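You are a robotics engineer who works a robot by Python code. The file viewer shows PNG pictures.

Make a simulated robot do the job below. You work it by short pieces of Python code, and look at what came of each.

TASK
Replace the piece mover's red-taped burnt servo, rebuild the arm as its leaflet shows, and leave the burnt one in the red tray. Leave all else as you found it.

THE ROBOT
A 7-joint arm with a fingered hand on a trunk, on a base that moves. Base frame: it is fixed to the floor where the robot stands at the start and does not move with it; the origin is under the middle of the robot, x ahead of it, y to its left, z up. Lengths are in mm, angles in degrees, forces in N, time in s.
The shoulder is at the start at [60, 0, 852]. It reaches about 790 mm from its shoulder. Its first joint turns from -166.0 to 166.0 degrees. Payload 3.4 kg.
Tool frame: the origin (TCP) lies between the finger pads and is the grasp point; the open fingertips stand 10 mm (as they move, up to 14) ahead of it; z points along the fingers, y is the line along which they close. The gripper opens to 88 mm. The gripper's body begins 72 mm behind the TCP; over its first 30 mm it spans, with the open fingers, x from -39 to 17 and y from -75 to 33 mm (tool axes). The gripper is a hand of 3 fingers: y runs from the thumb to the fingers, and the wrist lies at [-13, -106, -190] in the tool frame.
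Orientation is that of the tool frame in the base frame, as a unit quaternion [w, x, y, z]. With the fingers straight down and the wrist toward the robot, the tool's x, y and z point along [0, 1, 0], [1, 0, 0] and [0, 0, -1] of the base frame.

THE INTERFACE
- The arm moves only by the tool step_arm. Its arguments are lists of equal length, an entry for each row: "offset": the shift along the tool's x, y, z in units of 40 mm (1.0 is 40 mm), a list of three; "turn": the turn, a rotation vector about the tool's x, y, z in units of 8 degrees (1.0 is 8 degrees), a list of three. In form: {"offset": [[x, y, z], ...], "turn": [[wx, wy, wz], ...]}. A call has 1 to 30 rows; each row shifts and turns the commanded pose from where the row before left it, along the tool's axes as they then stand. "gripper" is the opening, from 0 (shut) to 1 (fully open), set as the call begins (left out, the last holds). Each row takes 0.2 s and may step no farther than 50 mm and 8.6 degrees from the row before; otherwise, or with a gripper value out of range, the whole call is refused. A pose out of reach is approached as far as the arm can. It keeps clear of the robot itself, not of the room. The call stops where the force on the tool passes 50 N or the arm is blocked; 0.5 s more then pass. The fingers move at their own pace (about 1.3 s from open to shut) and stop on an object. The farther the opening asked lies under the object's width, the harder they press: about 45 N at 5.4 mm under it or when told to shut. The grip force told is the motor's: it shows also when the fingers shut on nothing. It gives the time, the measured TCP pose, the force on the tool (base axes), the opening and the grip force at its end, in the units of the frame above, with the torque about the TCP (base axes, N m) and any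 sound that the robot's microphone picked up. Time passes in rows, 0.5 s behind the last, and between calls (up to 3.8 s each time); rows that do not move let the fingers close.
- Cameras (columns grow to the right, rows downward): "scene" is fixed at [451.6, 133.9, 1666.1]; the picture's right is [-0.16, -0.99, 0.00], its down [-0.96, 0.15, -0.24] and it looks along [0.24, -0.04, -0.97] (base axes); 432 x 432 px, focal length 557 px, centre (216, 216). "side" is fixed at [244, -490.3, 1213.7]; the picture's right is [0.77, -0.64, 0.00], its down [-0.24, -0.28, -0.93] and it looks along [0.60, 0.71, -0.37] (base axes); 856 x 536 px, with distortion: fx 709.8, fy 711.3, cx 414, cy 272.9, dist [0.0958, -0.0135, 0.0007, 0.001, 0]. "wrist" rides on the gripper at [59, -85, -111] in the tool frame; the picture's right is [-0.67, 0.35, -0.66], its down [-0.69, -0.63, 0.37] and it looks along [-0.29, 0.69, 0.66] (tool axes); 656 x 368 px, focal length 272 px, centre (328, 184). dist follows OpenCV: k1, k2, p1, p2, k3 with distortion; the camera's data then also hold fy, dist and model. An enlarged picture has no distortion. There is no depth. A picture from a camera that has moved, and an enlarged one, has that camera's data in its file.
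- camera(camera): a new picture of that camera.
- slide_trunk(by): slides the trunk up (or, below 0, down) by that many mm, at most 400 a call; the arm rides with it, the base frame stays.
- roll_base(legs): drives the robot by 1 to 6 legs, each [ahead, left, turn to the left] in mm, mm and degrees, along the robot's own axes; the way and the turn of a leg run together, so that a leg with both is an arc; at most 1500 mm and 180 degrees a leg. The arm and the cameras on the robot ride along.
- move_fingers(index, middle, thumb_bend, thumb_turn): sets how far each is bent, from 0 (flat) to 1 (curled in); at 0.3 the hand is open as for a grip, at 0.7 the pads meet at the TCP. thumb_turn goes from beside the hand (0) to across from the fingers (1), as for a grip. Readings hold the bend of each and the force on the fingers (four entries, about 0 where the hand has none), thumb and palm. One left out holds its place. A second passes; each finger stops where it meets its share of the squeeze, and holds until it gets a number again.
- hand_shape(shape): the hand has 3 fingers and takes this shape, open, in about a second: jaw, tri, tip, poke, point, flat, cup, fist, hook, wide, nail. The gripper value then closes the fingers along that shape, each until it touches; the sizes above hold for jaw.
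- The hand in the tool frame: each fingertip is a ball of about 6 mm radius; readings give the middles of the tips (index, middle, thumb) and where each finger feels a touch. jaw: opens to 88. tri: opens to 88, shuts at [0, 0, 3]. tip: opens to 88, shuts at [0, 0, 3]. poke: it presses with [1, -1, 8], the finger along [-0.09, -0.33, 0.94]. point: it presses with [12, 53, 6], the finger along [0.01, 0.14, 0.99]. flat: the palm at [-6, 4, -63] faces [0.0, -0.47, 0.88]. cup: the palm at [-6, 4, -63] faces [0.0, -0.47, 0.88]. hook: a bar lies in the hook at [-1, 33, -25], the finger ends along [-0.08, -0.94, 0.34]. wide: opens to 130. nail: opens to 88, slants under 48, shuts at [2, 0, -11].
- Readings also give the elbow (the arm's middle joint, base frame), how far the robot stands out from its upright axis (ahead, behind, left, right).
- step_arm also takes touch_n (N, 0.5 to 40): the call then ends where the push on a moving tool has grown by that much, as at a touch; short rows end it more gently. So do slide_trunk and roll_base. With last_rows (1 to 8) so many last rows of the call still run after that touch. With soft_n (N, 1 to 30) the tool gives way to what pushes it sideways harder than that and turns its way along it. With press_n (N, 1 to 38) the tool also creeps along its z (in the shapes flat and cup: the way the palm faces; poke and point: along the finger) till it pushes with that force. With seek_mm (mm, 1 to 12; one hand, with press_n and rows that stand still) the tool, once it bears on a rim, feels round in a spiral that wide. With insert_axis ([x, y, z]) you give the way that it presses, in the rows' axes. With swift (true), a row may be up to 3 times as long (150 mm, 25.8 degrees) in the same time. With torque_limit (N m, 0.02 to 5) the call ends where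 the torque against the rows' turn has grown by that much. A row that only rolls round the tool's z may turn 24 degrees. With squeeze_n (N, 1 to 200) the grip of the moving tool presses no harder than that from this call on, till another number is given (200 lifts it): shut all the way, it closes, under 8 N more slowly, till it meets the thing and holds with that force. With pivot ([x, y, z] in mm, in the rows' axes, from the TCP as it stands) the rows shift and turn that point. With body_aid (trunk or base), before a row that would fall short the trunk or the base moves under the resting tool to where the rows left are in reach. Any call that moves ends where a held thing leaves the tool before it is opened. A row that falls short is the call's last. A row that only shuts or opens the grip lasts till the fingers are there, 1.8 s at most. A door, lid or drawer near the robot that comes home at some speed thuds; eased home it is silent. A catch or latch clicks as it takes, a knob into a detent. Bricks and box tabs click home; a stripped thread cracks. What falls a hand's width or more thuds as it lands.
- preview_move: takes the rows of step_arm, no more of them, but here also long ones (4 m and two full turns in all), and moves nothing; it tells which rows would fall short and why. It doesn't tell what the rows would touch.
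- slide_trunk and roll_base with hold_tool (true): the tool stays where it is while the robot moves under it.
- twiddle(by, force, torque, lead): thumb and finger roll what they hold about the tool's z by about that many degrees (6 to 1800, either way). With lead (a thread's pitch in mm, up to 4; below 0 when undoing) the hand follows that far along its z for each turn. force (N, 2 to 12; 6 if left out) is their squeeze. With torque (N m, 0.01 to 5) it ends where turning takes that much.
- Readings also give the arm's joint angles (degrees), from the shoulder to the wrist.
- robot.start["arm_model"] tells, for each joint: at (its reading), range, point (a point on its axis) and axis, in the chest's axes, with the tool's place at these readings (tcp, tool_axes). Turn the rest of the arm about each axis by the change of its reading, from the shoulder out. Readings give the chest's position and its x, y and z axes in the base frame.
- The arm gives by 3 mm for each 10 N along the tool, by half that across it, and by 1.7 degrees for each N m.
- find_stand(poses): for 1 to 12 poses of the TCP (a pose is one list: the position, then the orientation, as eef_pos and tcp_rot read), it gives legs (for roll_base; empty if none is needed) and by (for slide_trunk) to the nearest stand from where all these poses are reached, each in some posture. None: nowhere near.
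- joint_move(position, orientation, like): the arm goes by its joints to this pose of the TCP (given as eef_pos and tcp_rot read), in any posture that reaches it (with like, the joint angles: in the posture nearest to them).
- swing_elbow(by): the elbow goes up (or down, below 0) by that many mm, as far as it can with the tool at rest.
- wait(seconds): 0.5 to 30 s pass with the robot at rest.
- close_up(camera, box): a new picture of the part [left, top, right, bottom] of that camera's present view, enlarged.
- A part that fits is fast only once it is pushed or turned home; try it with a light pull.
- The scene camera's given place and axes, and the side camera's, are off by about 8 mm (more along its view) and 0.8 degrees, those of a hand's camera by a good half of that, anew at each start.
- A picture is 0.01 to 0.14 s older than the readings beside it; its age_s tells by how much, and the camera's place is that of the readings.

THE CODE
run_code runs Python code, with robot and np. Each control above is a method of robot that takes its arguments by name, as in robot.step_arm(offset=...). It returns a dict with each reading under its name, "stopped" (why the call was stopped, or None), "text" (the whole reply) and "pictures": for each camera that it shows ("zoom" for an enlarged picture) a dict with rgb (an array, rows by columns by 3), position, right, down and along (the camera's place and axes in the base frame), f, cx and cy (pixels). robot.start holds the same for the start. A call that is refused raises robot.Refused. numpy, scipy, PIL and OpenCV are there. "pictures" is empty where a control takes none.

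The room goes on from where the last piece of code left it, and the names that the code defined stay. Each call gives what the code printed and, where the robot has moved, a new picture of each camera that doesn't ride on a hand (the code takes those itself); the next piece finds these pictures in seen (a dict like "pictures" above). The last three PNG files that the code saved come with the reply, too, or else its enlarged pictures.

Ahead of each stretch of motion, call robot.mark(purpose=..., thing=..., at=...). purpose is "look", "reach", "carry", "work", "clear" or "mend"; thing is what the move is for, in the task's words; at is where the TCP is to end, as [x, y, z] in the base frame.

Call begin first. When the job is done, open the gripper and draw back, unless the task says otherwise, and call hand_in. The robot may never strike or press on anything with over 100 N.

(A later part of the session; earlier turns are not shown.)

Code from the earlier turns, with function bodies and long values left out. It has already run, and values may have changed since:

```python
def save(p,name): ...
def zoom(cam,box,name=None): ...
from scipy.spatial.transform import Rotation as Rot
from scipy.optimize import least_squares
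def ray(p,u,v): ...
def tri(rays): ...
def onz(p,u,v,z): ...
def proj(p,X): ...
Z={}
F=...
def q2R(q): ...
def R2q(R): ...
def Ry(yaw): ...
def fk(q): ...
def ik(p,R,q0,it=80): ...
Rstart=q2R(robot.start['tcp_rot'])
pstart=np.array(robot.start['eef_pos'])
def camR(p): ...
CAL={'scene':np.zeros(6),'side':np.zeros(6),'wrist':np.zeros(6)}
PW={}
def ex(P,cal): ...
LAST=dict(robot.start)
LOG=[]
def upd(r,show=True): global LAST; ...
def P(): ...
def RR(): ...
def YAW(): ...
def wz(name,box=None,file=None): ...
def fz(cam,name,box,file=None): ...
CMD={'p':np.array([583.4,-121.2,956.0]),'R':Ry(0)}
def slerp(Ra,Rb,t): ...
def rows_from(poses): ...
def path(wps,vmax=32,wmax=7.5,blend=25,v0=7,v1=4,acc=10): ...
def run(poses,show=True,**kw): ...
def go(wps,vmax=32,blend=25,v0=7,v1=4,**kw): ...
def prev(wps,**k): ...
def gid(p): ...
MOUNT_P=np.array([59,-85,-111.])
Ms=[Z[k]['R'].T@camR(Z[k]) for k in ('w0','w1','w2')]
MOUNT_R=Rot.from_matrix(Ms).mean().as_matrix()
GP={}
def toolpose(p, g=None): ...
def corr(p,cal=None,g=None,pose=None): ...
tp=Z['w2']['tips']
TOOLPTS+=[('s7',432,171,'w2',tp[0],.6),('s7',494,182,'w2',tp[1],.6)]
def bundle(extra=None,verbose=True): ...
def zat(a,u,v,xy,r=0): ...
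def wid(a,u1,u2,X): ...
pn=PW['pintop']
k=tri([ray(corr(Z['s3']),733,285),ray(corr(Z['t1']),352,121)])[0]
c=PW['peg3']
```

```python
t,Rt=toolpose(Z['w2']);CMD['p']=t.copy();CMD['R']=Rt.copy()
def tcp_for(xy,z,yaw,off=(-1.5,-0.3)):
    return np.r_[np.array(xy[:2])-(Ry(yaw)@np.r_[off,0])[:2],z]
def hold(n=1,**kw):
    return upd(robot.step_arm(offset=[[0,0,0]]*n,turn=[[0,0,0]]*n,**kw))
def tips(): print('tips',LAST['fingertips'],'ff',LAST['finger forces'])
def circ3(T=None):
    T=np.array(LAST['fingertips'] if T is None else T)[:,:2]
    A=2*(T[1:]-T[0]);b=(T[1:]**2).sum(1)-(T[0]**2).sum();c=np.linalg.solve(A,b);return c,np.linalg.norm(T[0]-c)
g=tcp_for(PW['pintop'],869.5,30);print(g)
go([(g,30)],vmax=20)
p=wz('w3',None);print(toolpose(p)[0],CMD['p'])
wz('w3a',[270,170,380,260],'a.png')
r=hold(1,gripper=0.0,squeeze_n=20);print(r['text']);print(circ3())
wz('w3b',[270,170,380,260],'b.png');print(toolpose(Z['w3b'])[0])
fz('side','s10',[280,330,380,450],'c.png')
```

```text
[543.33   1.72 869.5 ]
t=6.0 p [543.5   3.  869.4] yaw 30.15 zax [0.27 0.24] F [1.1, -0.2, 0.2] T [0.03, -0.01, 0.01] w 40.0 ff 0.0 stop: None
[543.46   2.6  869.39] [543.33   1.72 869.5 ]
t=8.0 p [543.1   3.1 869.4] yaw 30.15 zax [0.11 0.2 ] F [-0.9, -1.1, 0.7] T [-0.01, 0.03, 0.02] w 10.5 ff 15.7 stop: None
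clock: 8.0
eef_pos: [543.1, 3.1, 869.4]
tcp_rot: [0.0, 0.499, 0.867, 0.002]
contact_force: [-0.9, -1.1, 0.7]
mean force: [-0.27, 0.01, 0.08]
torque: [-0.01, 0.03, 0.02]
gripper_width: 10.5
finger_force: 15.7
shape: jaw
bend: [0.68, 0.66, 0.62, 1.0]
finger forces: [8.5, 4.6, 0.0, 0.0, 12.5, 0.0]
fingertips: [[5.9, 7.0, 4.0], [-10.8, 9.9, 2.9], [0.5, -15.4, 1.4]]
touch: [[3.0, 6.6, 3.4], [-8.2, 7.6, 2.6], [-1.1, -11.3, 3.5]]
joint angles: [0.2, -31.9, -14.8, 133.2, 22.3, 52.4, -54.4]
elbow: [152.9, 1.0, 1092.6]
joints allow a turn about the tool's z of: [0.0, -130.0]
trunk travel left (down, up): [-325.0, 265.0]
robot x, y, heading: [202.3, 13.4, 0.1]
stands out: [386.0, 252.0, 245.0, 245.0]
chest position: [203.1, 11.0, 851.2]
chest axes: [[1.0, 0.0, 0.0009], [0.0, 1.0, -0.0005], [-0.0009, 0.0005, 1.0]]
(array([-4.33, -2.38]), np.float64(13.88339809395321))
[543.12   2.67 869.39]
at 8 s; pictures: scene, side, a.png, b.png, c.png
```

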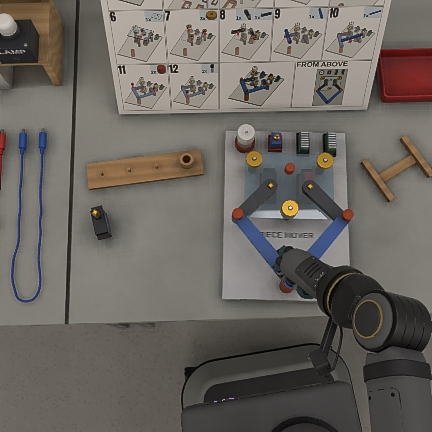

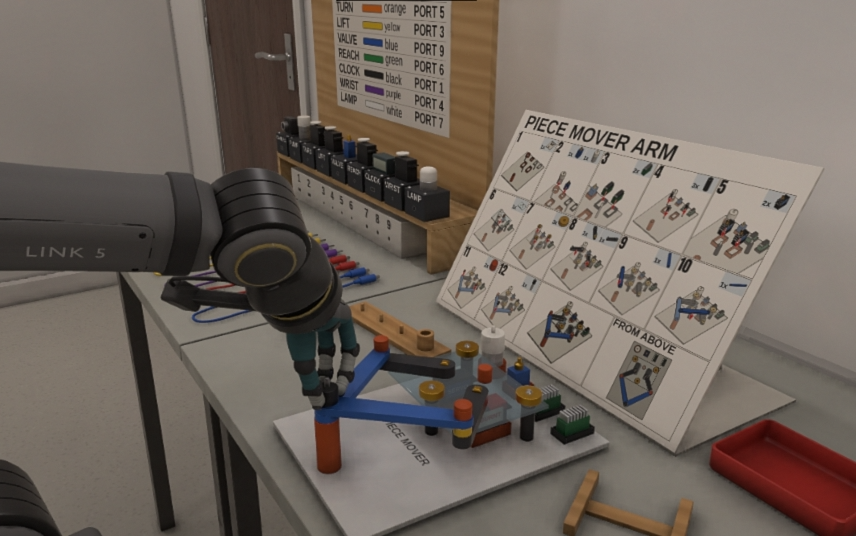

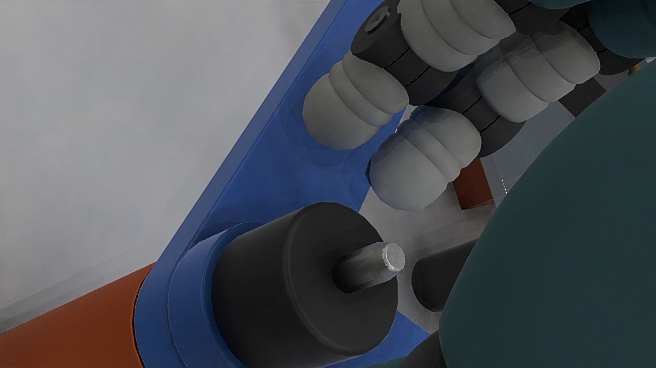

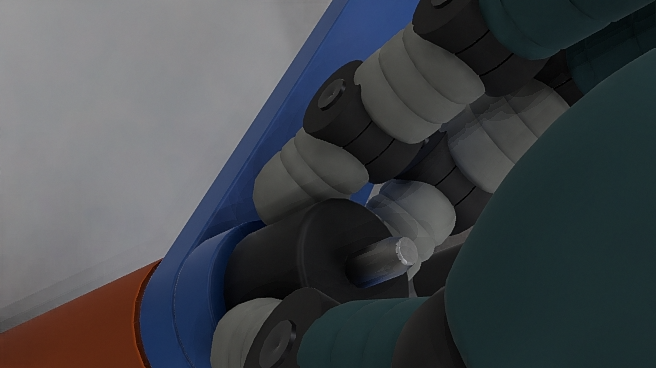

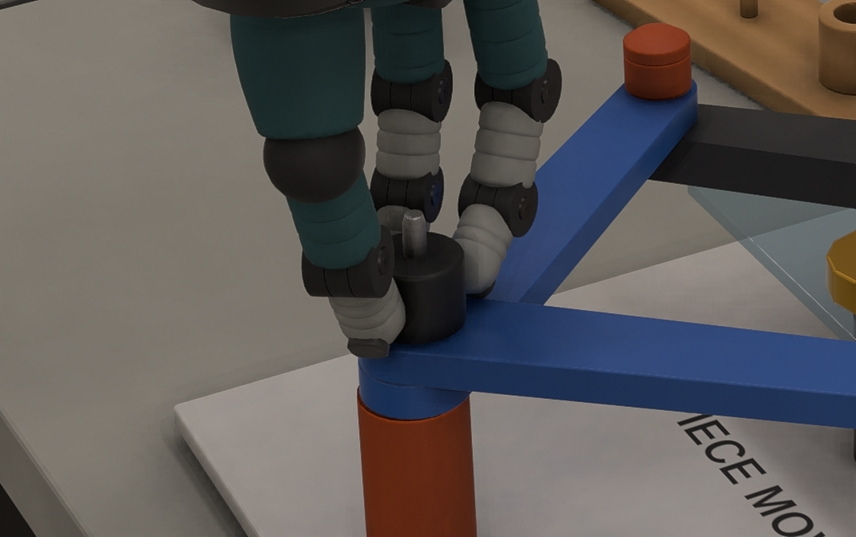

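```python
def intool(a,u,v,zt):
    c=corr(Z[a],pose=(np.zeros(3),np.eye(3)));return onz(c,u,v,zt)
print(intool('w3a',392,257,-13.5),intool('w3b',407,251.5,-13.5),circ3(LAST['touch']))
robot.mark(purpose='carry',thing='joint pin to the wooden cup',at=[769,123,850])
p0=CMD['p'].copy()
r=run([(p0+[0,0,z],Ry(30)) for z in (2,5,9,14)],touch_n=12);tips()
if not r['stopped']:
    r=go([(p0+[0,0,68],30)],vmax=14,v0=8);tips()
wz('w4',None);wz('w4a',[200,160,380,320],'a.png')
fz('side','s11',[260,290,400,450],'b.png')
```

```text
[ -1.21  -0.86 -13.5 ] [ -2.92   1.49 -13.5 ] (array([-3.36, -1.36]), np.float64(10.1890449457832))
t=9.4 p [544.4   2.9 883.9] yaw 30.25 zax [0.27 0.24] F [0.6, 4.9, 0.8] T [-0.04, -0.01, 0.01] w 4.1 ff 15.8 stop: None
tips [[5.8, 3.4, 3.7], [-8.9, 6.0, 1.1], [3.9, -2.4, 0.4]] ff [0.0, 3.3, 0.0, 0.0, 0.0, 0.0]
t=10.5 p [544.3   2.2 897.7] yaw 30.15 zax [0.11 0.2 ] F [-0.3, 0.5, 0.4] T [-0.03, 0.0, -0.02] w 0.1 ff 11.3 stop: stopped in row 4: the held thing left the tool; the commanded pose is now the measured one
STOPPED stopped in row 4: the held thing left the tool; the commanded pose is now the measured one
tips [[5.7, 2.8, 3.1], [-8.9, 1.6, 2.7], [0.2, -5.9, 2.7]] ff [0.0, 0.0, 0.0, 0.0, 0.1, 0.0]
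at 11 s; pictures: scene, side, a.png, b.png
```

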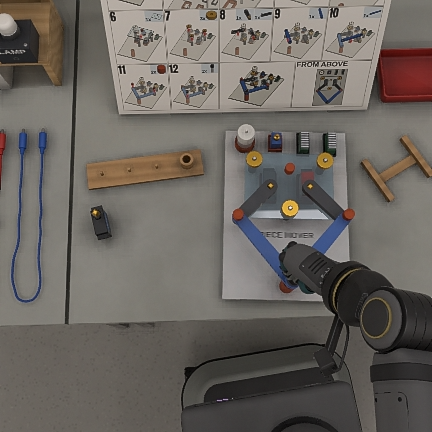

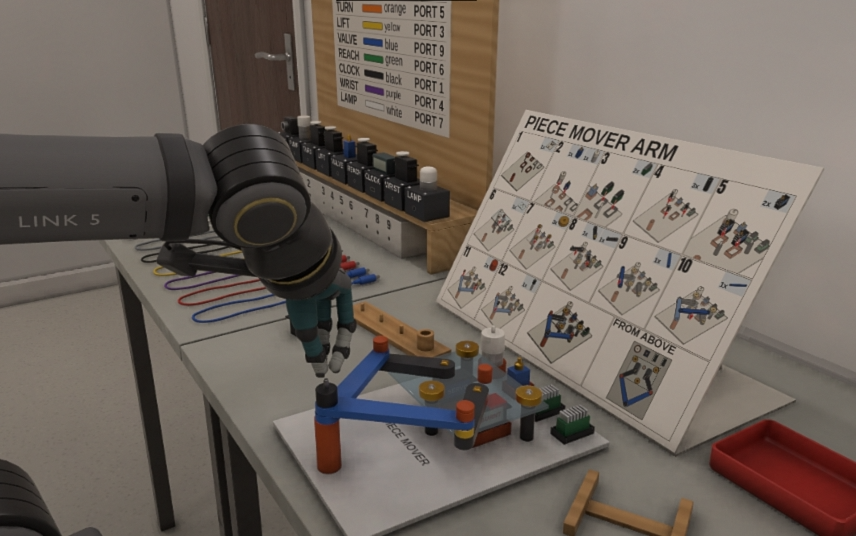

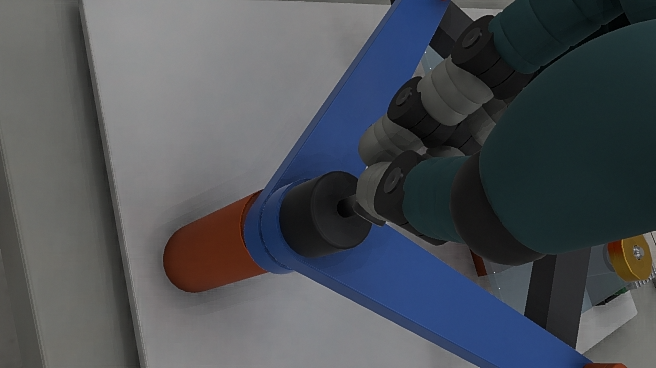

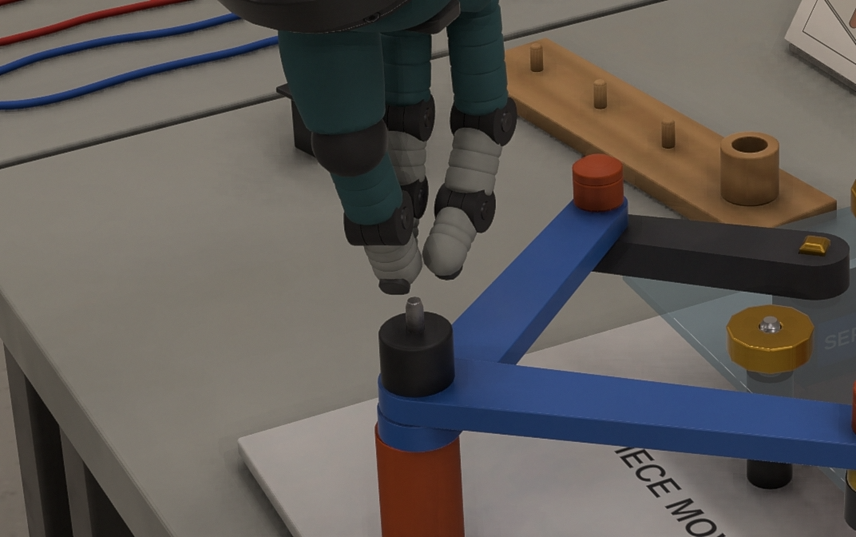

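```python
fz('side','s1b',[300,370,400,480],'a.png');fz('side','s2b',[410,370,550,460],'b.png');fz('scene','t2b',[280,145,360,225],'c.png')
for l in LOG[-2:]: print(l['text'])
```

```text
clock: 9.4
eef_pos: [544.4, 2.9, 883.9]
tcp_rot: [0.001, 0.498, 0.867, 0.003]
contact_force: [0.6, 4.9, 0.8]
torque: [-0.04, -0.01, 0.01]
gripper_width: 4.1
finger_force: 15.8
shape: jaw
bend: [0.71, 0.71, 0.68, 1.0]
finger forces: [0.0, 3.3, 0.0, 0.0, 0.0, 0.0]
fingertips: [[5.8, 3.4, 3.7], [-8.9, 6.0, 1.1], [3.9, -2.4, 0.4]]
touch: [-, [-9.4, 1.8, 2.6], -]
joint angles: [0.4, -32.3, -14.1, 130.8, 21.8, 54.9, -52.9]
elbow: [154.6, 0.8, 1089.8]
joints allow a turn about the tool's z of: [0.0, -130.0]
trunk travel left (down, up): [-325.0, 265.0]
robot x, y, heading: [202.3, 13.5, 0.1]
stands out: [383.0, 252.0, 245.0, 245.0]
chest position: [203.0, 10.9, 852.1]
chest axes: [[1.0, 0.0001, 0.0008], [-0.0001, 1.0, -0.001], [-0.0008, 0.001, 1.0]]
clock: 10.5
eef_pos: [544.3, 2.2, 897.7]
tcp_rot: [0.0, 0.499, 0.867, 0.002]
contact_force: [-0.3, 0.5, 0.4]
torque: [-0.03, 0.0, -0.02]
gripper_width: 0.1
finger_force: 11.3
shape: jaw
bend: [0.7, 0.71, 0.7, 1.0]
finger forces: [0.0, 0.0, 0.0, 0.0, 0.1, 0.0]
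fingertips: [[5.7, 2.8, 3.1], [-8.9, 1.6, 2.7], [0.2, -5.9, 2.7]]
joint angles: [0.5, -32.2, -13.9, 128.2, 21.2, 57.2, -51.6]
elbow: [154.6, 0.8, 1089.8]
joints allow a turn about the tool's z of: [0.0, -120.0]
trunk travel left (down, up): [-325.0, 265.0]
robot x, y, heading: [202.3, 13.4, 0.1]
stands out: [380.0, 252.0, 245.0, 244.0]
chest position: [203.5, 10.7, 851.7]
chest axes: [[1.0, 0.0, 0.0008], [0.0, 1.0, -0.0004], [-0.0008, 0.0004, 1.0]]
stopped in row 4: the held thing left the tool; the commanded pose is now the measured one
at 11 s; pictures: a.png, b.png, c.png
```

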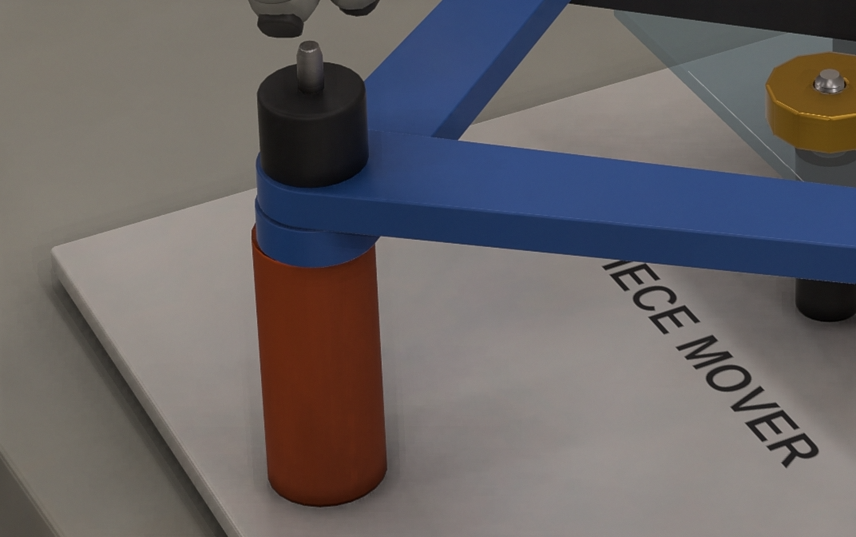

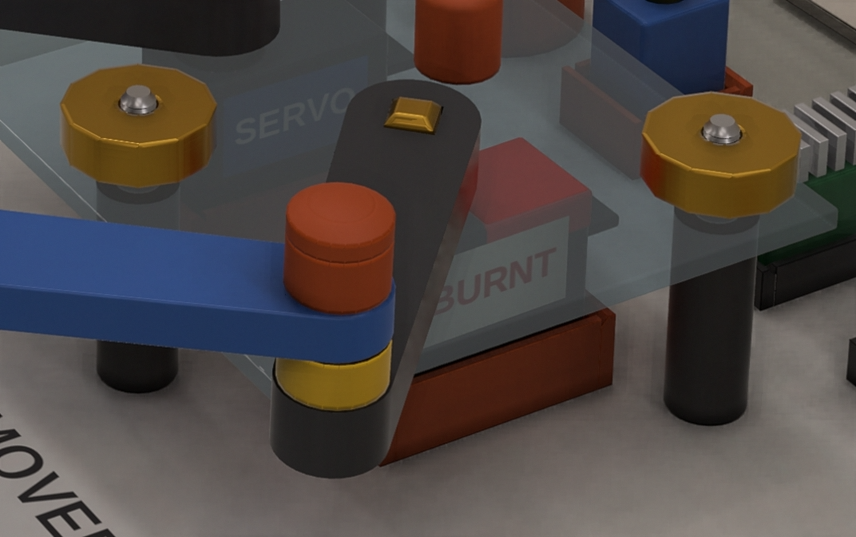

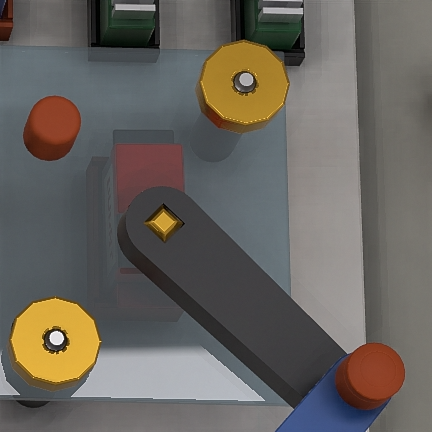

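```python
robot.mark(purpose='mend',thing='joint pin, grip anew',at=[543,1,868])
def sync(name='_'):
    p=wz(name,None);t,Rt=toolpose(p);CMD['p']=t.copy();CMD['R']=Rt.copy();CMD.pop('lost',None);return t
print(sync('w4'))
pn=onz(corr(Z['s1b']),308,45,882.9);pn0=onz(corr(Z['s1']),304.5,42,882.9);print(pn-pn0)
g=tcp_for(PW['pintop']+(pn-pn0),867.8,30,off=(-1.0,-0.8));print(g)
p0=CMD['p'].copy()
r=run([(p0,Ry(30))]*2+path([(g,30)],vmax=14),gripper=0.36)
tips();wz('w5a',[270,170,380,260],'a.png');print(toolpose(Z['w5a'])[0]);fz('side','s10',[280,330,380,450],'c.png')
```

```text
[544.36   2.16 897.82]
[-0.1  -1.32  0.  ]
[543.91   0.22 867.8 ]
t=12.1 p [543.5   0.5 869. ] yaw 30.15 zax [0.27 0.24] F [0.1, 0.1, -0.2] T [0.01, 0.03, 0.0] w 29.3 ff 0.1 stop: None
tips [[4.6, 21.9, 4.3], [-8.7, 21.6, 3.4], [0.4, -21.9, 3.0]] ff [0.0, 0.0, 0.1, 0.1, 0.1, 0.0]
[543.69   0.38 869.25]
at 12 s; pictures: scene, side, a.png, c.png
```

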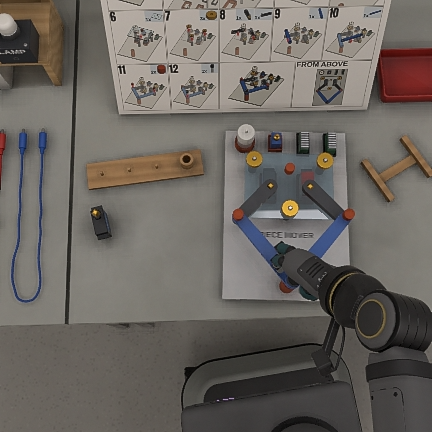

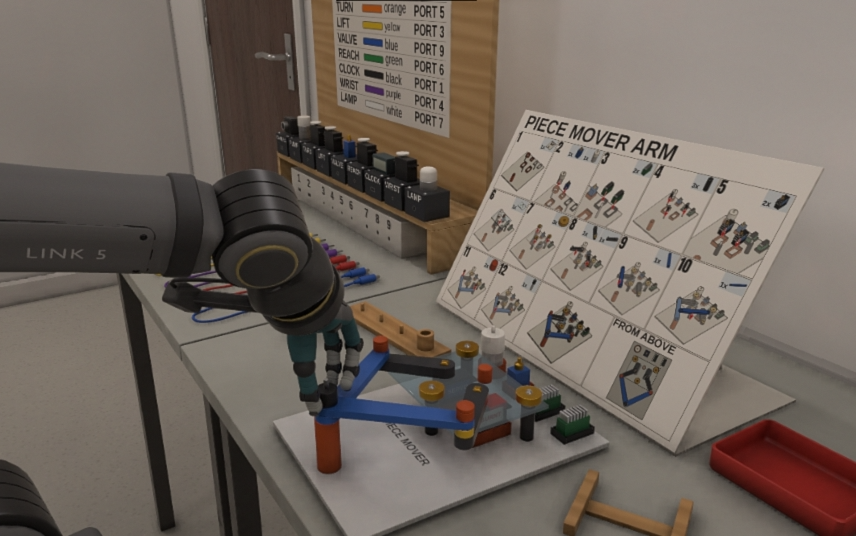

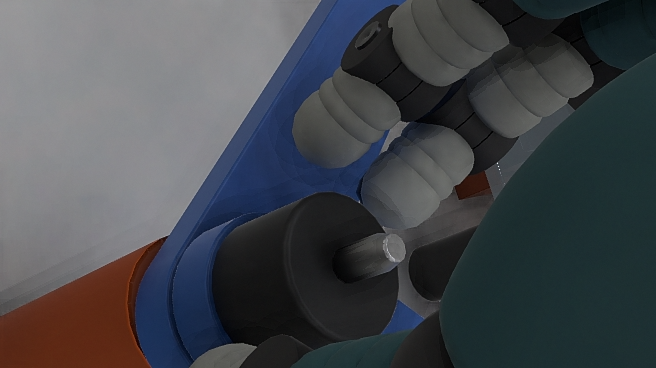

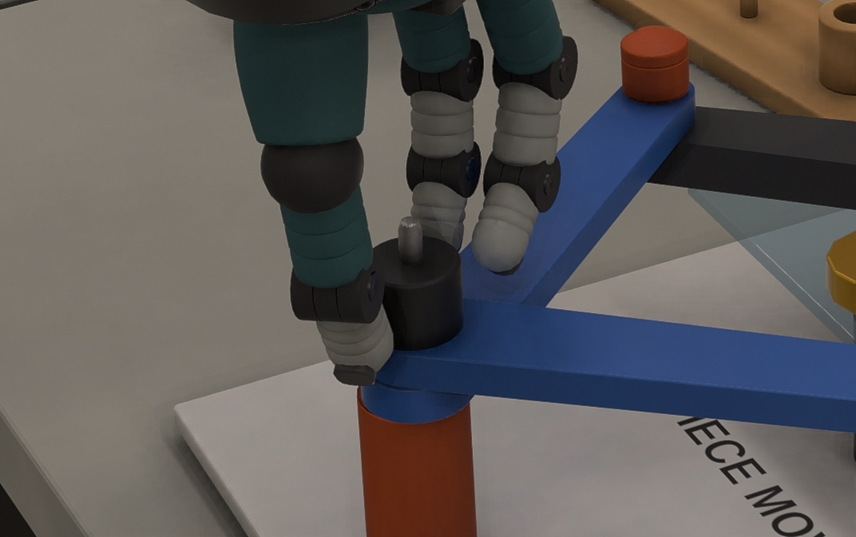

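```python
print(intool('w5a',393,247,869.2-882.9))
p0=CMD['p']+[0,0,-1.5]
r=run([(p0,Ry(30))]+[(p0,Ry(30))]*8,gripper=0.0,squeeze_n=40);tips();print(LAST.get('touch'),LAST.get('mean force'))
print(circ3(LAST['touch']))
def mf(): return np.array(LAST.get('mean force',LAST['contact_force']),float)
for dz in (1.5,3,4.5):
    q=p0+[0,0,dz];r=run([(q,Ry(30))]*3);print(mf(),LAST.get('touch'));tips()
    if r['stopped'] or abs(mf()[2])>14: break
wz('w5b',[270,170,380,260],'a.png');fz('side','s10',[280,330,380,450],'b.png');fz('side','s2b',[410,370,550,460],'c.png')
```

```text
[ -0.66   0.24 -13.7 ]
t=14.5 p [543.3  -0.1 867.7] yaw 30.25 zax [0.21 0.14] F [-1.3, 0.9, 1.5] T [-0.01, 0.0, 0.02] w 12.8 ff 17.4 stop: None
tips [[6.6, 9.8, 3.5], [-8.9, 12.4, 2.9], [-0.3, -12.8, 2.5]] ff [7.8, 7.2, 0.1, 0.0, 14.1, 0.1]
[[3.1, 7.4, 2.7], [-11.1, 11.1, 7.9], [-0.8, -10.0, 2.6]] [0.0, 0.28, 1.32]
(array([-6.31,  0.37]), np.float64(11.746839732278193))
t=15.7 p [542.5   2.5 868.4] yaw 30.25 zax [0.11 0.2 ] F [1.8, 6.6, 0.6] T [-0.04, 0.0, 0.0] w 7.6 ff 27.4 stop: None
[-1.22  4.81  0.05] [None, [-8.9, 3.4, 0.7], None]
tips [[2.0, 5.2, 1.4], [-9.8, 5.9, 0.7], [6.6, 1.4, -2.1]] ff [0.0, 4.1, 0.0, 0.0, 0.0, 0.1]
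t=16.9 p [544.7   2.  869.9] yaw 30.25 zax [0.27 0.24] F [6.0, 5.0, -0.8] T [0.01, -0.04, 0.04] w 0.0 ff 36.7 stop: None
[ 4.87  4.37 -0.12] [None, [-8.1, -0.8, 3.3], None]
tips [[4.0, 3.6, 3.2], [-11.5, 1.8, 1.2], [9.7, 3.6, -2.6]] ff [0.0, 6.5, 0.0, 0.0, 0.0, 0.0]
t=17.5 p [547.4   3.  869.7] yaw 30.25 zax [0.27 0.24] F [9.5, 4.7, -1.8] T [0.02, 0.0, 0.03] w 0.0 ff 40.2 stop: stopped in row 1: the held thing left the tool; the commanded pose is now the measured one
STOPPED stopped in row 1: the held thing left the tool; the commanded pose is now the measured one
[ 9.5  4.7 -1.8] [[4.8, 0.8, -2.2], [-8.0, -4.3, 2.3], None]
tips [[3.9, -1.1, 1.8], [-9.2, -1.7, 0.5], [12.8, 11.0, -5.0]] ff [10.2, 9.2, 0.0, 0.0, 0.0, 0.0]
at 18 s; pictures: scene, side, a.png, b.png, c.png
```

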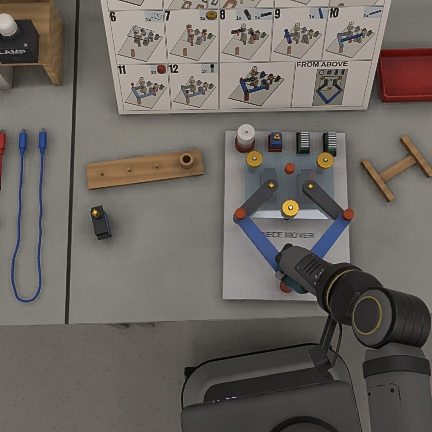

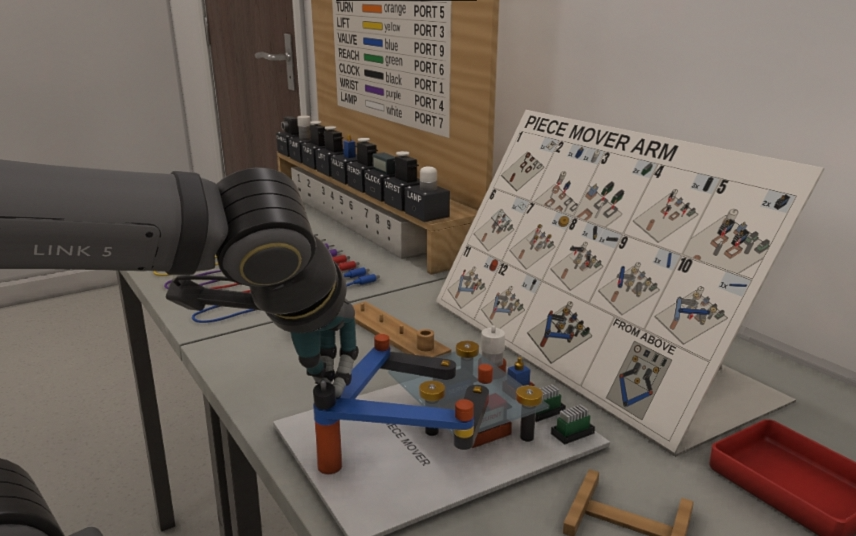

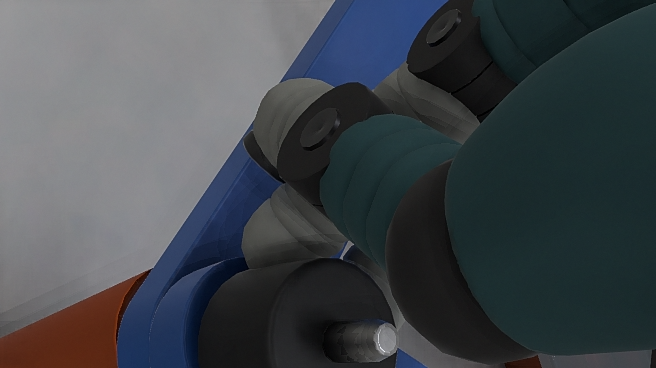

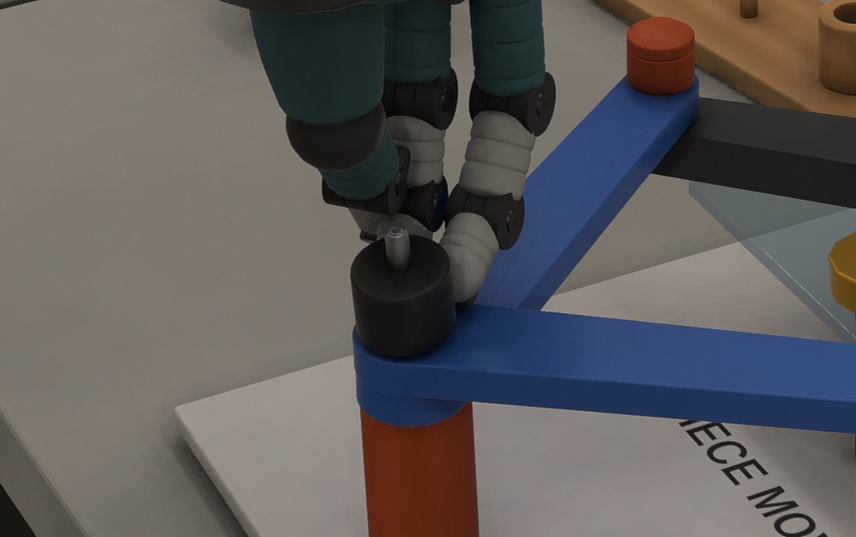

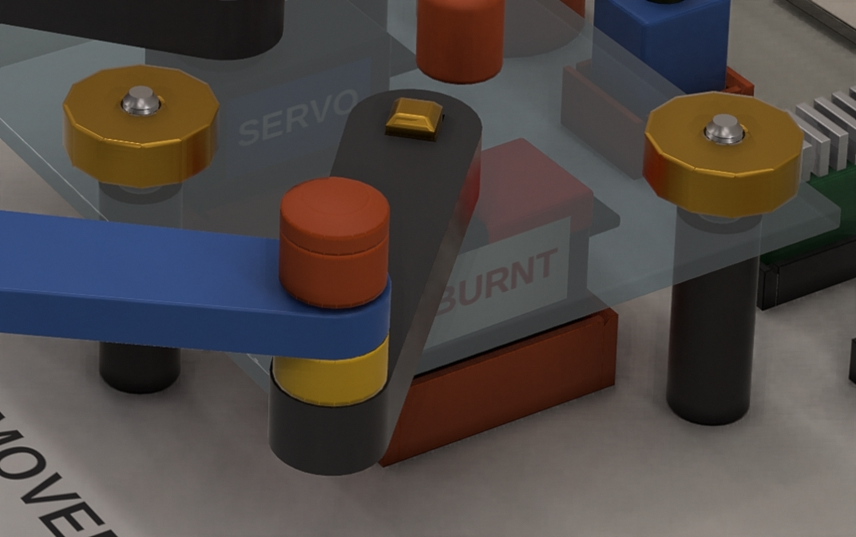

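```python
r=upd(robot.move_fingers(index=0.58,middle=0.58));tips()
sync()
go([(CMD['p']+[-2,-2,26],30)],vmax=14);tips()
r=upd(robot.hand_shape(shape='tri'));tips()
wz('w6',None);print(toolpose(Z['w6'])[0],CMD['p'])
wz('w6a',[230,190,340,285],'a.png')
fz('side','s1b',[300,370,400,480],'b.png');fz('side','s2b',[410,370,550,460],'c.png')
```

```text
t=18.6 p [544.9   1.4 868. ] yaw 30.15 zax [0.11 0.2 ] F [0.9, 0.0, -0.8] T [0.02, -0.02, 0.01] w 12.8 ff 0.0 stop: None
tips [[3.2, 20.6, 3.6], [-8.4, 21.3, 4.6], [14.3, 30.6, -20.7]] ff [0.0, 0.0, 0.0, 0.0, 0.0, 0.0]
t=19.9 p [542.2  -0.7 895.6] yaw 30.15 zax [0.27 0.24] F [0.5, 0.5, 0.0] T [-0.05, -0.03, -0.01] w 12.9 ff 0.1 stop: None
tips [[3.2, 20.6, 3.6], [-8.4, 21.3, 4.6], [14.0, 30.8, -19.7]] ff [0.0, 0.0, 0.0, 0.0, 0.0, 0.0]
t=20.8 p [542.   -0.3 895.5] yaw 30.15 zax [0.11 0.2 ] F [-0.6, -0.4, -0.5] T [-0.03, -0.01, 0.01] w 79.7 ff 0.1 stop: None
tips [[6.8, 45.9, 3.5], [-7.8, 47.4, 3.3], [2.2, -42.1, 3.2]] ff [0.1, 0.1, 0.0, 0.0, 0.0, 0.0]
[542.67  -0.77 895.99] [542.37  -0.98 895.15]
at 21 s; pictures: scene, side, a.png, b.png, c.png
```

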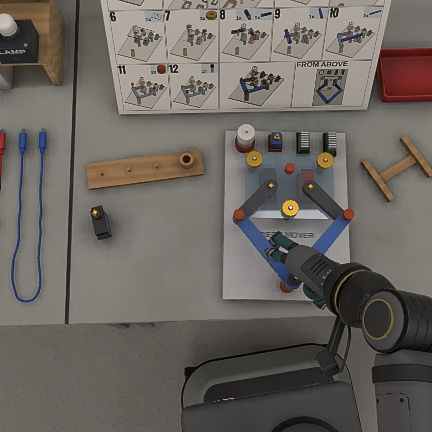

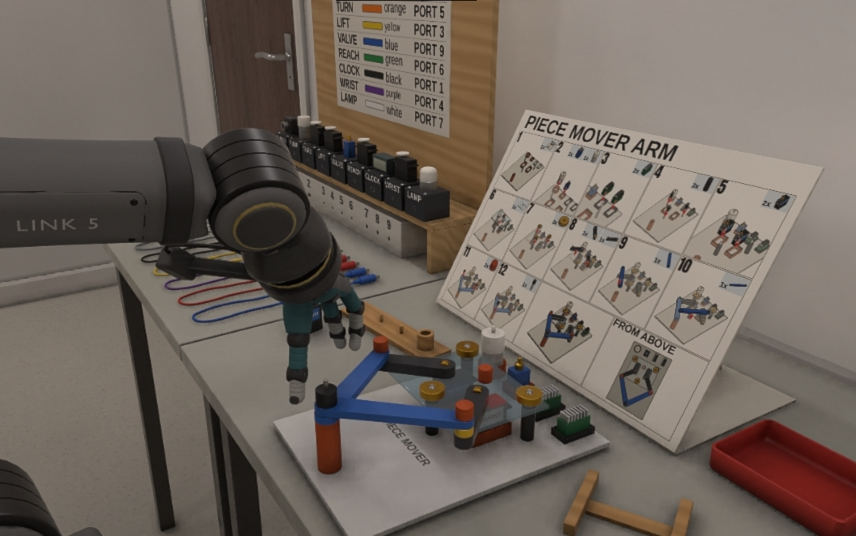

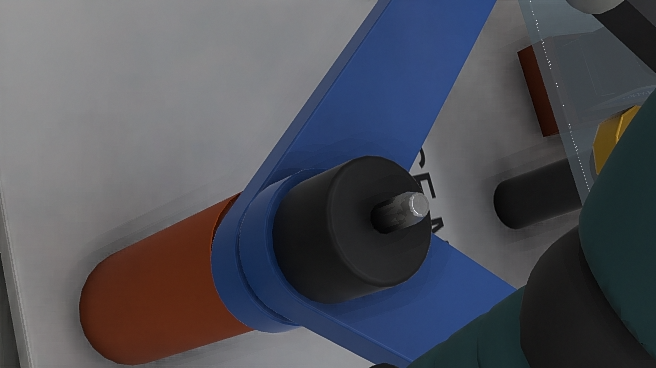

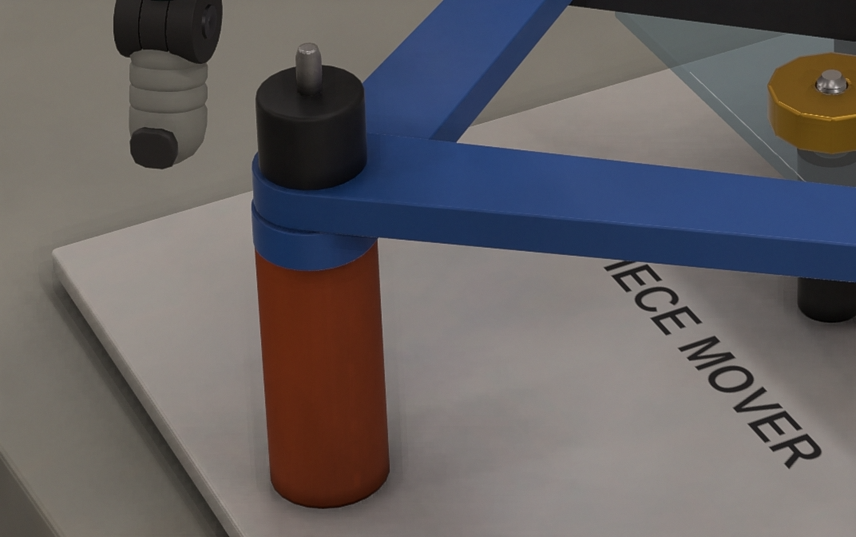

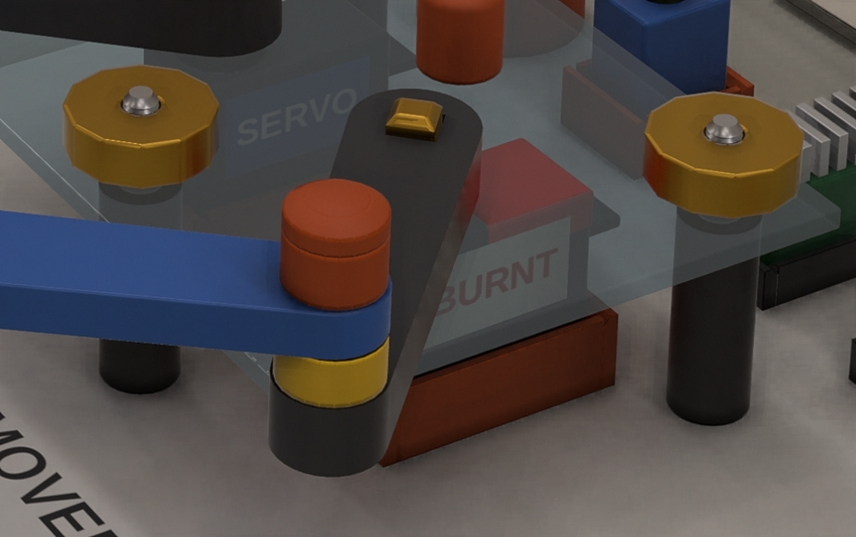

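```python
pt=intool('w6a',418,204.5,895.7-882.9);print(pt, CMD['p']+CMD['R']@pt, onz(corr(Z['s1b']),307.5,47,882.9))
robot.mark(purpose='reach',thing='joint pin',at=[543,0,869])
g=CMD['p']+Ry(30)@np.array([pt[0]-0.8,pt[1]+0.0,0]);g[2]=868.7;print(g)
go([(g,30)],vmax=10,v0=3,gripper=0.36);tips()
wz('w7a',[270,170,380,260],'a.png');print(toolpose(Z['w7a'])[0])
```

```text
[-0.56  0.04 12.8 ] [542.68  -1.45 882.35] [542.93  -1.93 882.9 ]
[543.08  -2.14 868.7 ]
t=22.6 p [542.8  -1.3 869.1] yaw 30.15 zax [0.11 0.2 ] F [-0.3, 0.0, -0.7] T [0.01, 0.01, 0.0] w 33.8 ff 9.8 stop: None
tips [[6.7, 21.5, 2.9], [-7.4, 21.7, 2.8], [0.2, -19.4, 2.5]] ff [0.0, 0.0, 0.0, 0.0, 0.0, 0.1]
[542.89  -1.23 869.51]
at 23 s; pictures: scene, side, a.png
```

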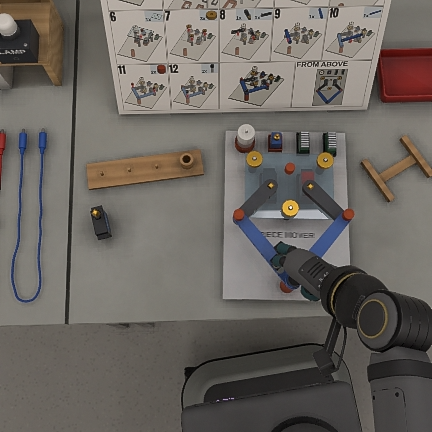

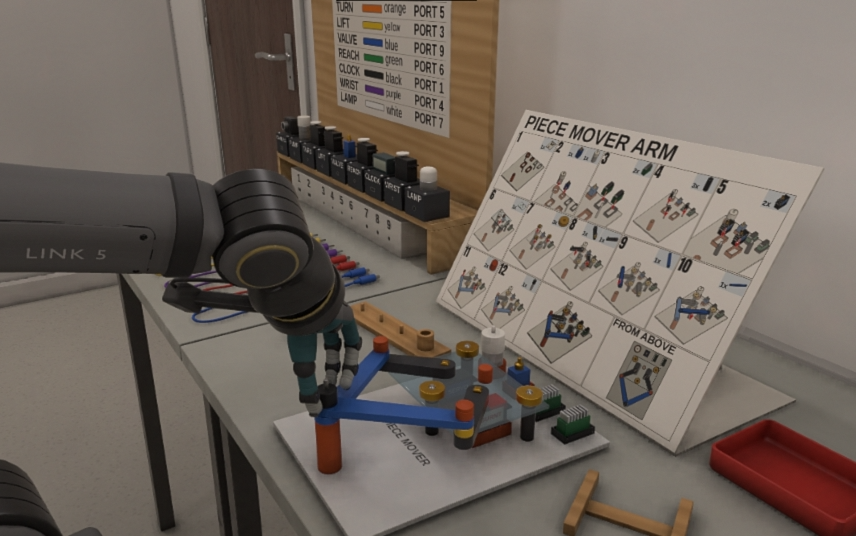

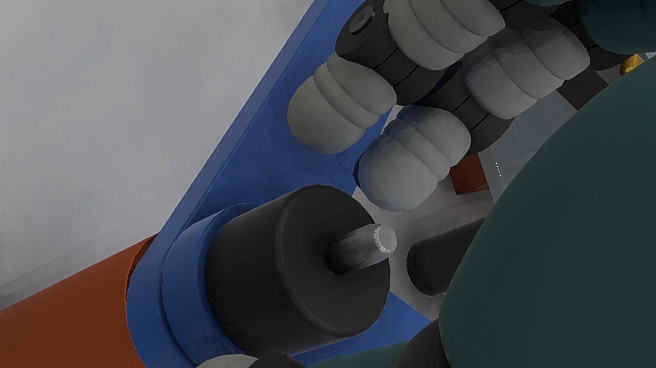

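```python
print(intool('w7a',385,238,869.3-882.9))
r=hold(1,gripper=0.0,squeeze_n=8);tips();print(LAST.get('touch'),mf(),circ3())
wz('w7b',[270,170,380,260],'a.png')
```

```text
[  0.83   0.48 -13.6 ]
t=24.0 p [542.8  -1.3 869.1] yaw 30.15 zax [0.11 0.2 ] F [0.6, 0.3, -0.1] T [-0.01, 0.01, -0.01] w 17.2 ff 6.2 stop: None
tips [[7.1, 13.5, 3.1], [-7.1, 13.5, 3.3], [-0.4, -13.0, 1.7]] ff [2.1, 2.3, 0.0, 0.0, 4.1, 0.1]
[[4.9, 10.1, 3.7], [-3.7, 10.1, 2.7], [-0.1, -8.7, 1.7]] [ 0.06 -0.16 -0.1 ] (array([-0. ,  1.2]), np.float64(14.203746641443777))
at 24 s; pictures: scene, side, a.png
```

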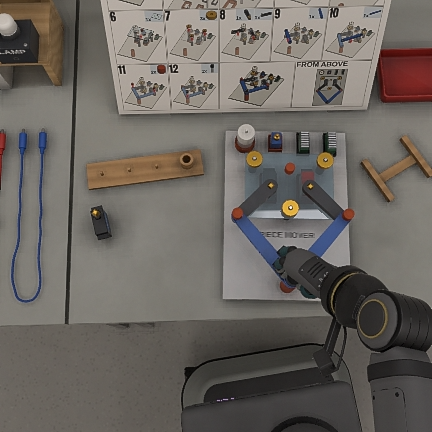

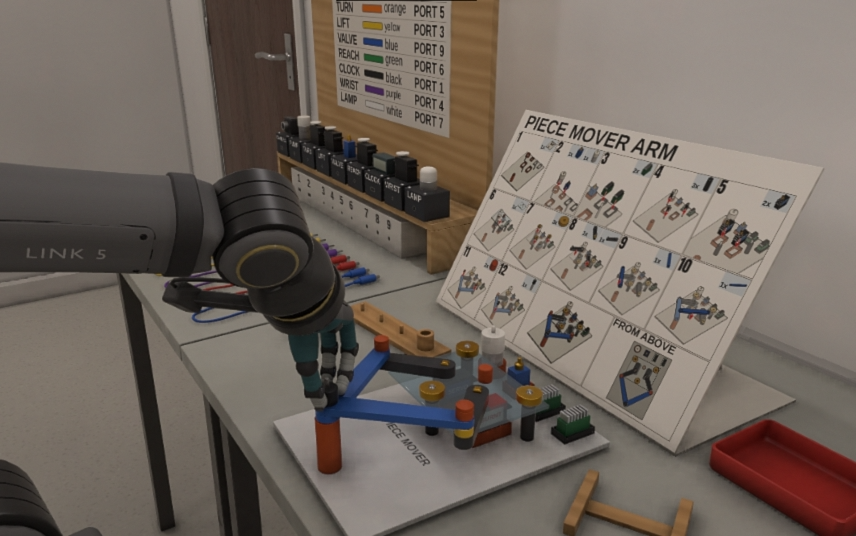

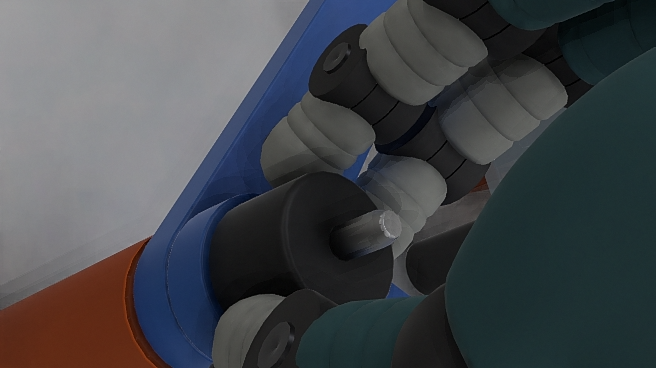

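```python
print(intool('w7b',391,224,869.3-882.9))
robot.mark(purpose='carry',thing='joint pin to the wooden cup',at=[769,123,850])
p0=CMD['p'].copy()
r=run([(p0+[0,0,z],Ry(30)) for z in (1.5,4,7,10,10,10)]);tips();print(LAST.get('touch'),mf())
wz('w8',[270,170,380,260],'a.png');fz('side','s10',[280,330,380,450],'b.png')
```

```text
[  0.83   2.82 -13.6 ]
t=25.6 p [542.7  -1.4 880.2] yaw 30.15 zax [0.11 0.2 ] F [0.2, -0.3, 0.4] T [0.0, -0.02, 0.0] w 12.4 ff 8.2 stop: None
tips [[6.3, 12.0, 3.1], [-8.0, 11.7, 3.1], [-0.1, -11.0, 2.3]] ff [3.2, 3.1, 0.0, 0.0, 5.9, 0.1]
[[5.1, 9.9, 2.7], [-5.0, 10.1, 5.8], [-0.3, -8.0, 2.2]] [ 0.06 -0.23 -0.26]
at 26 s; pictures: scene, side, a.png, b.png
```

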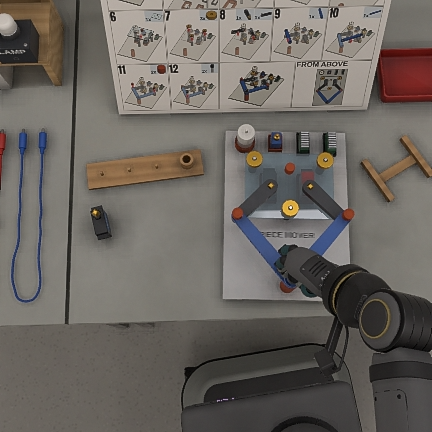

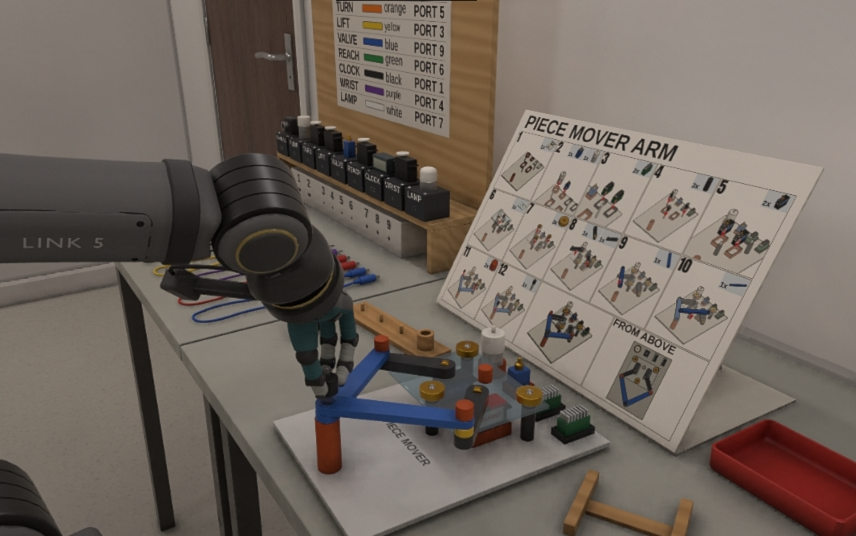

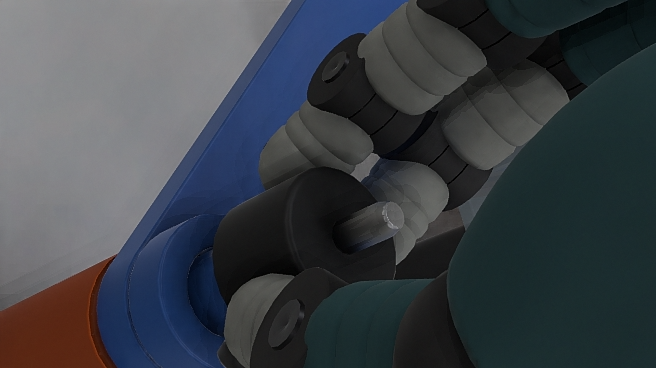

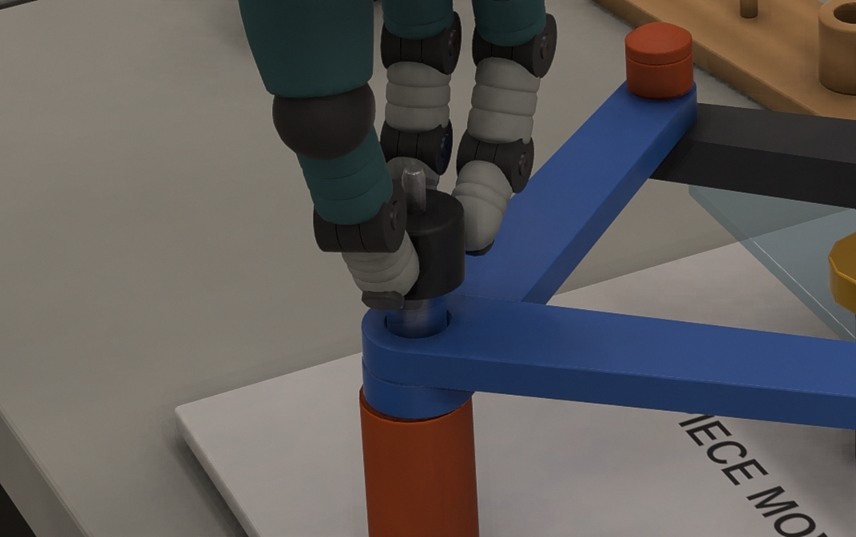

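```python
r=go([(p0+[0,0,66],30)],vmax=14,v0=6,squeeze_n=6);tips()
wz('w9',[200,160,380,300],'a.png');fz('side','s11',[270,290,390,430],'b.png')
```

```text
t=27.2 p [543.9  -1.9 936. ] yaw 30.15 zax [0.21 0.14] F [-1.4, 0.1, -0.1] T [-0.01, 0.0, 0.0] w 11.2 ff 5.9 stop: None
tips [[7.8, 12.4, 3.4], [-8.0, 11.7, 3.1], [-0.2, -11.8, 2.1]] ff [2.3, 2.5, 0.0, 0.1, 4.7, 0.0]
at 27 s; pictures: scene, side, a.png, b.png
```

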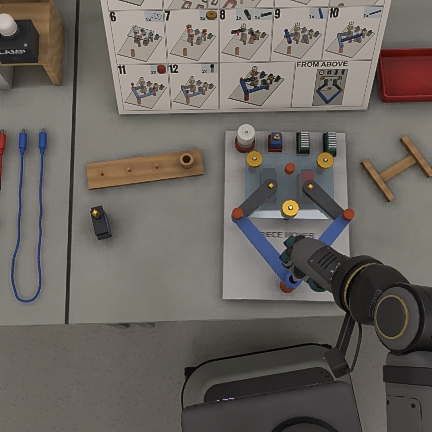

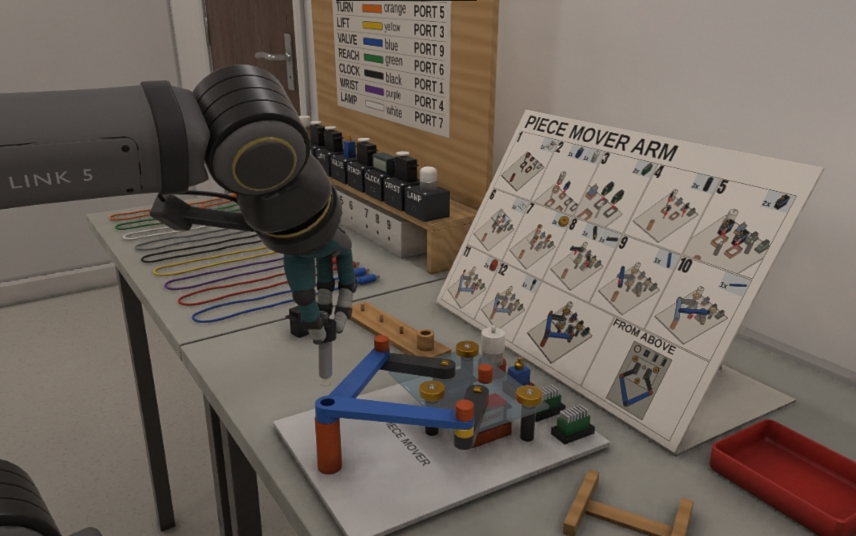

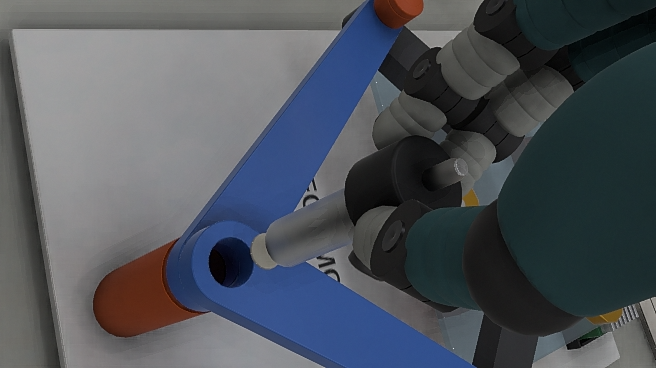

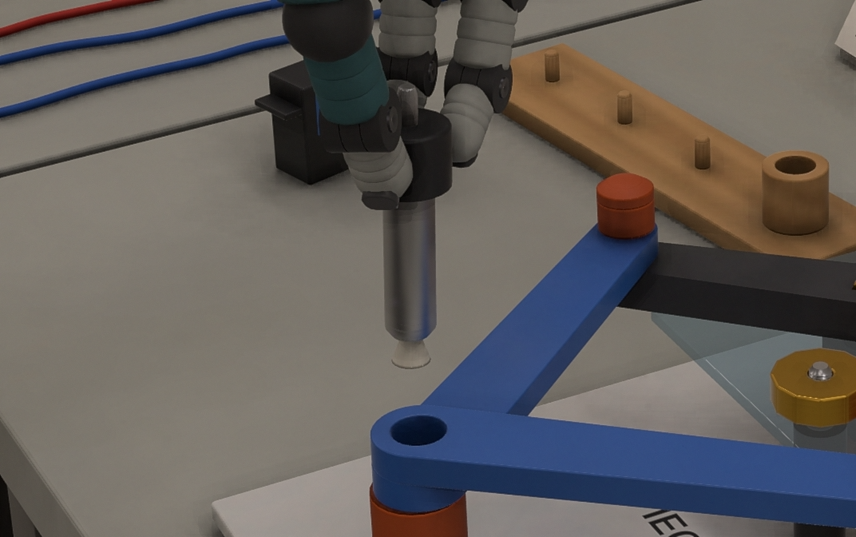

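```python
def tri2(*obs): return tri([ray(corr(Z[a]),u,v) for a,u,v in obs])
t,Rt=toolpose(Z['w9']);print(t)
for n,o in {'tip':[('s11',411,358),('w9',264,251)],'top':[('s11',408,88),('w9',461,167)],'hole':[('s11',419,430),('w9',231,262)]}.items():
    x,e=tri2(*o);print(n,x,np.round(e,2),Rt.T@(x-t))
print('hole dia',wid('s11',390,448,x),'shaft',wid('s11',384,436,x),'cup',wid('s11',391,431,x))
print(intool('w9',264,251,57),intool('w9',461,167,-13.6))
prev([([700,100,936],15),([769,123,885],10)])
```

```text
[543.67  -2.69 936.2 ]
tip [543.45  -0.96 878.51] [0.18 0.18] [ 1.61  0.54 57.7 ]
top [547.82  -0.19 947.37] [0.71 0.71] [  0.09   4.88 -11.16]
hole [544.94  -0.52 858.2 ] [0.41 0.41] [ 1.24  2.   78.01]
hole dia 13.8 shaft 12.4 cup 9.5
[ 1.72  0.36 57.  ] [  1.02   3.53 -13.6 ]
every row is in reach
fingertips at the last pose, as now bent (base frame): [[779.0, 134.0, 884.0], [782.0, 118.0, 884.0], [757.0, 122.0, 885.0]]
at 27 s; pictures: scene, side
```

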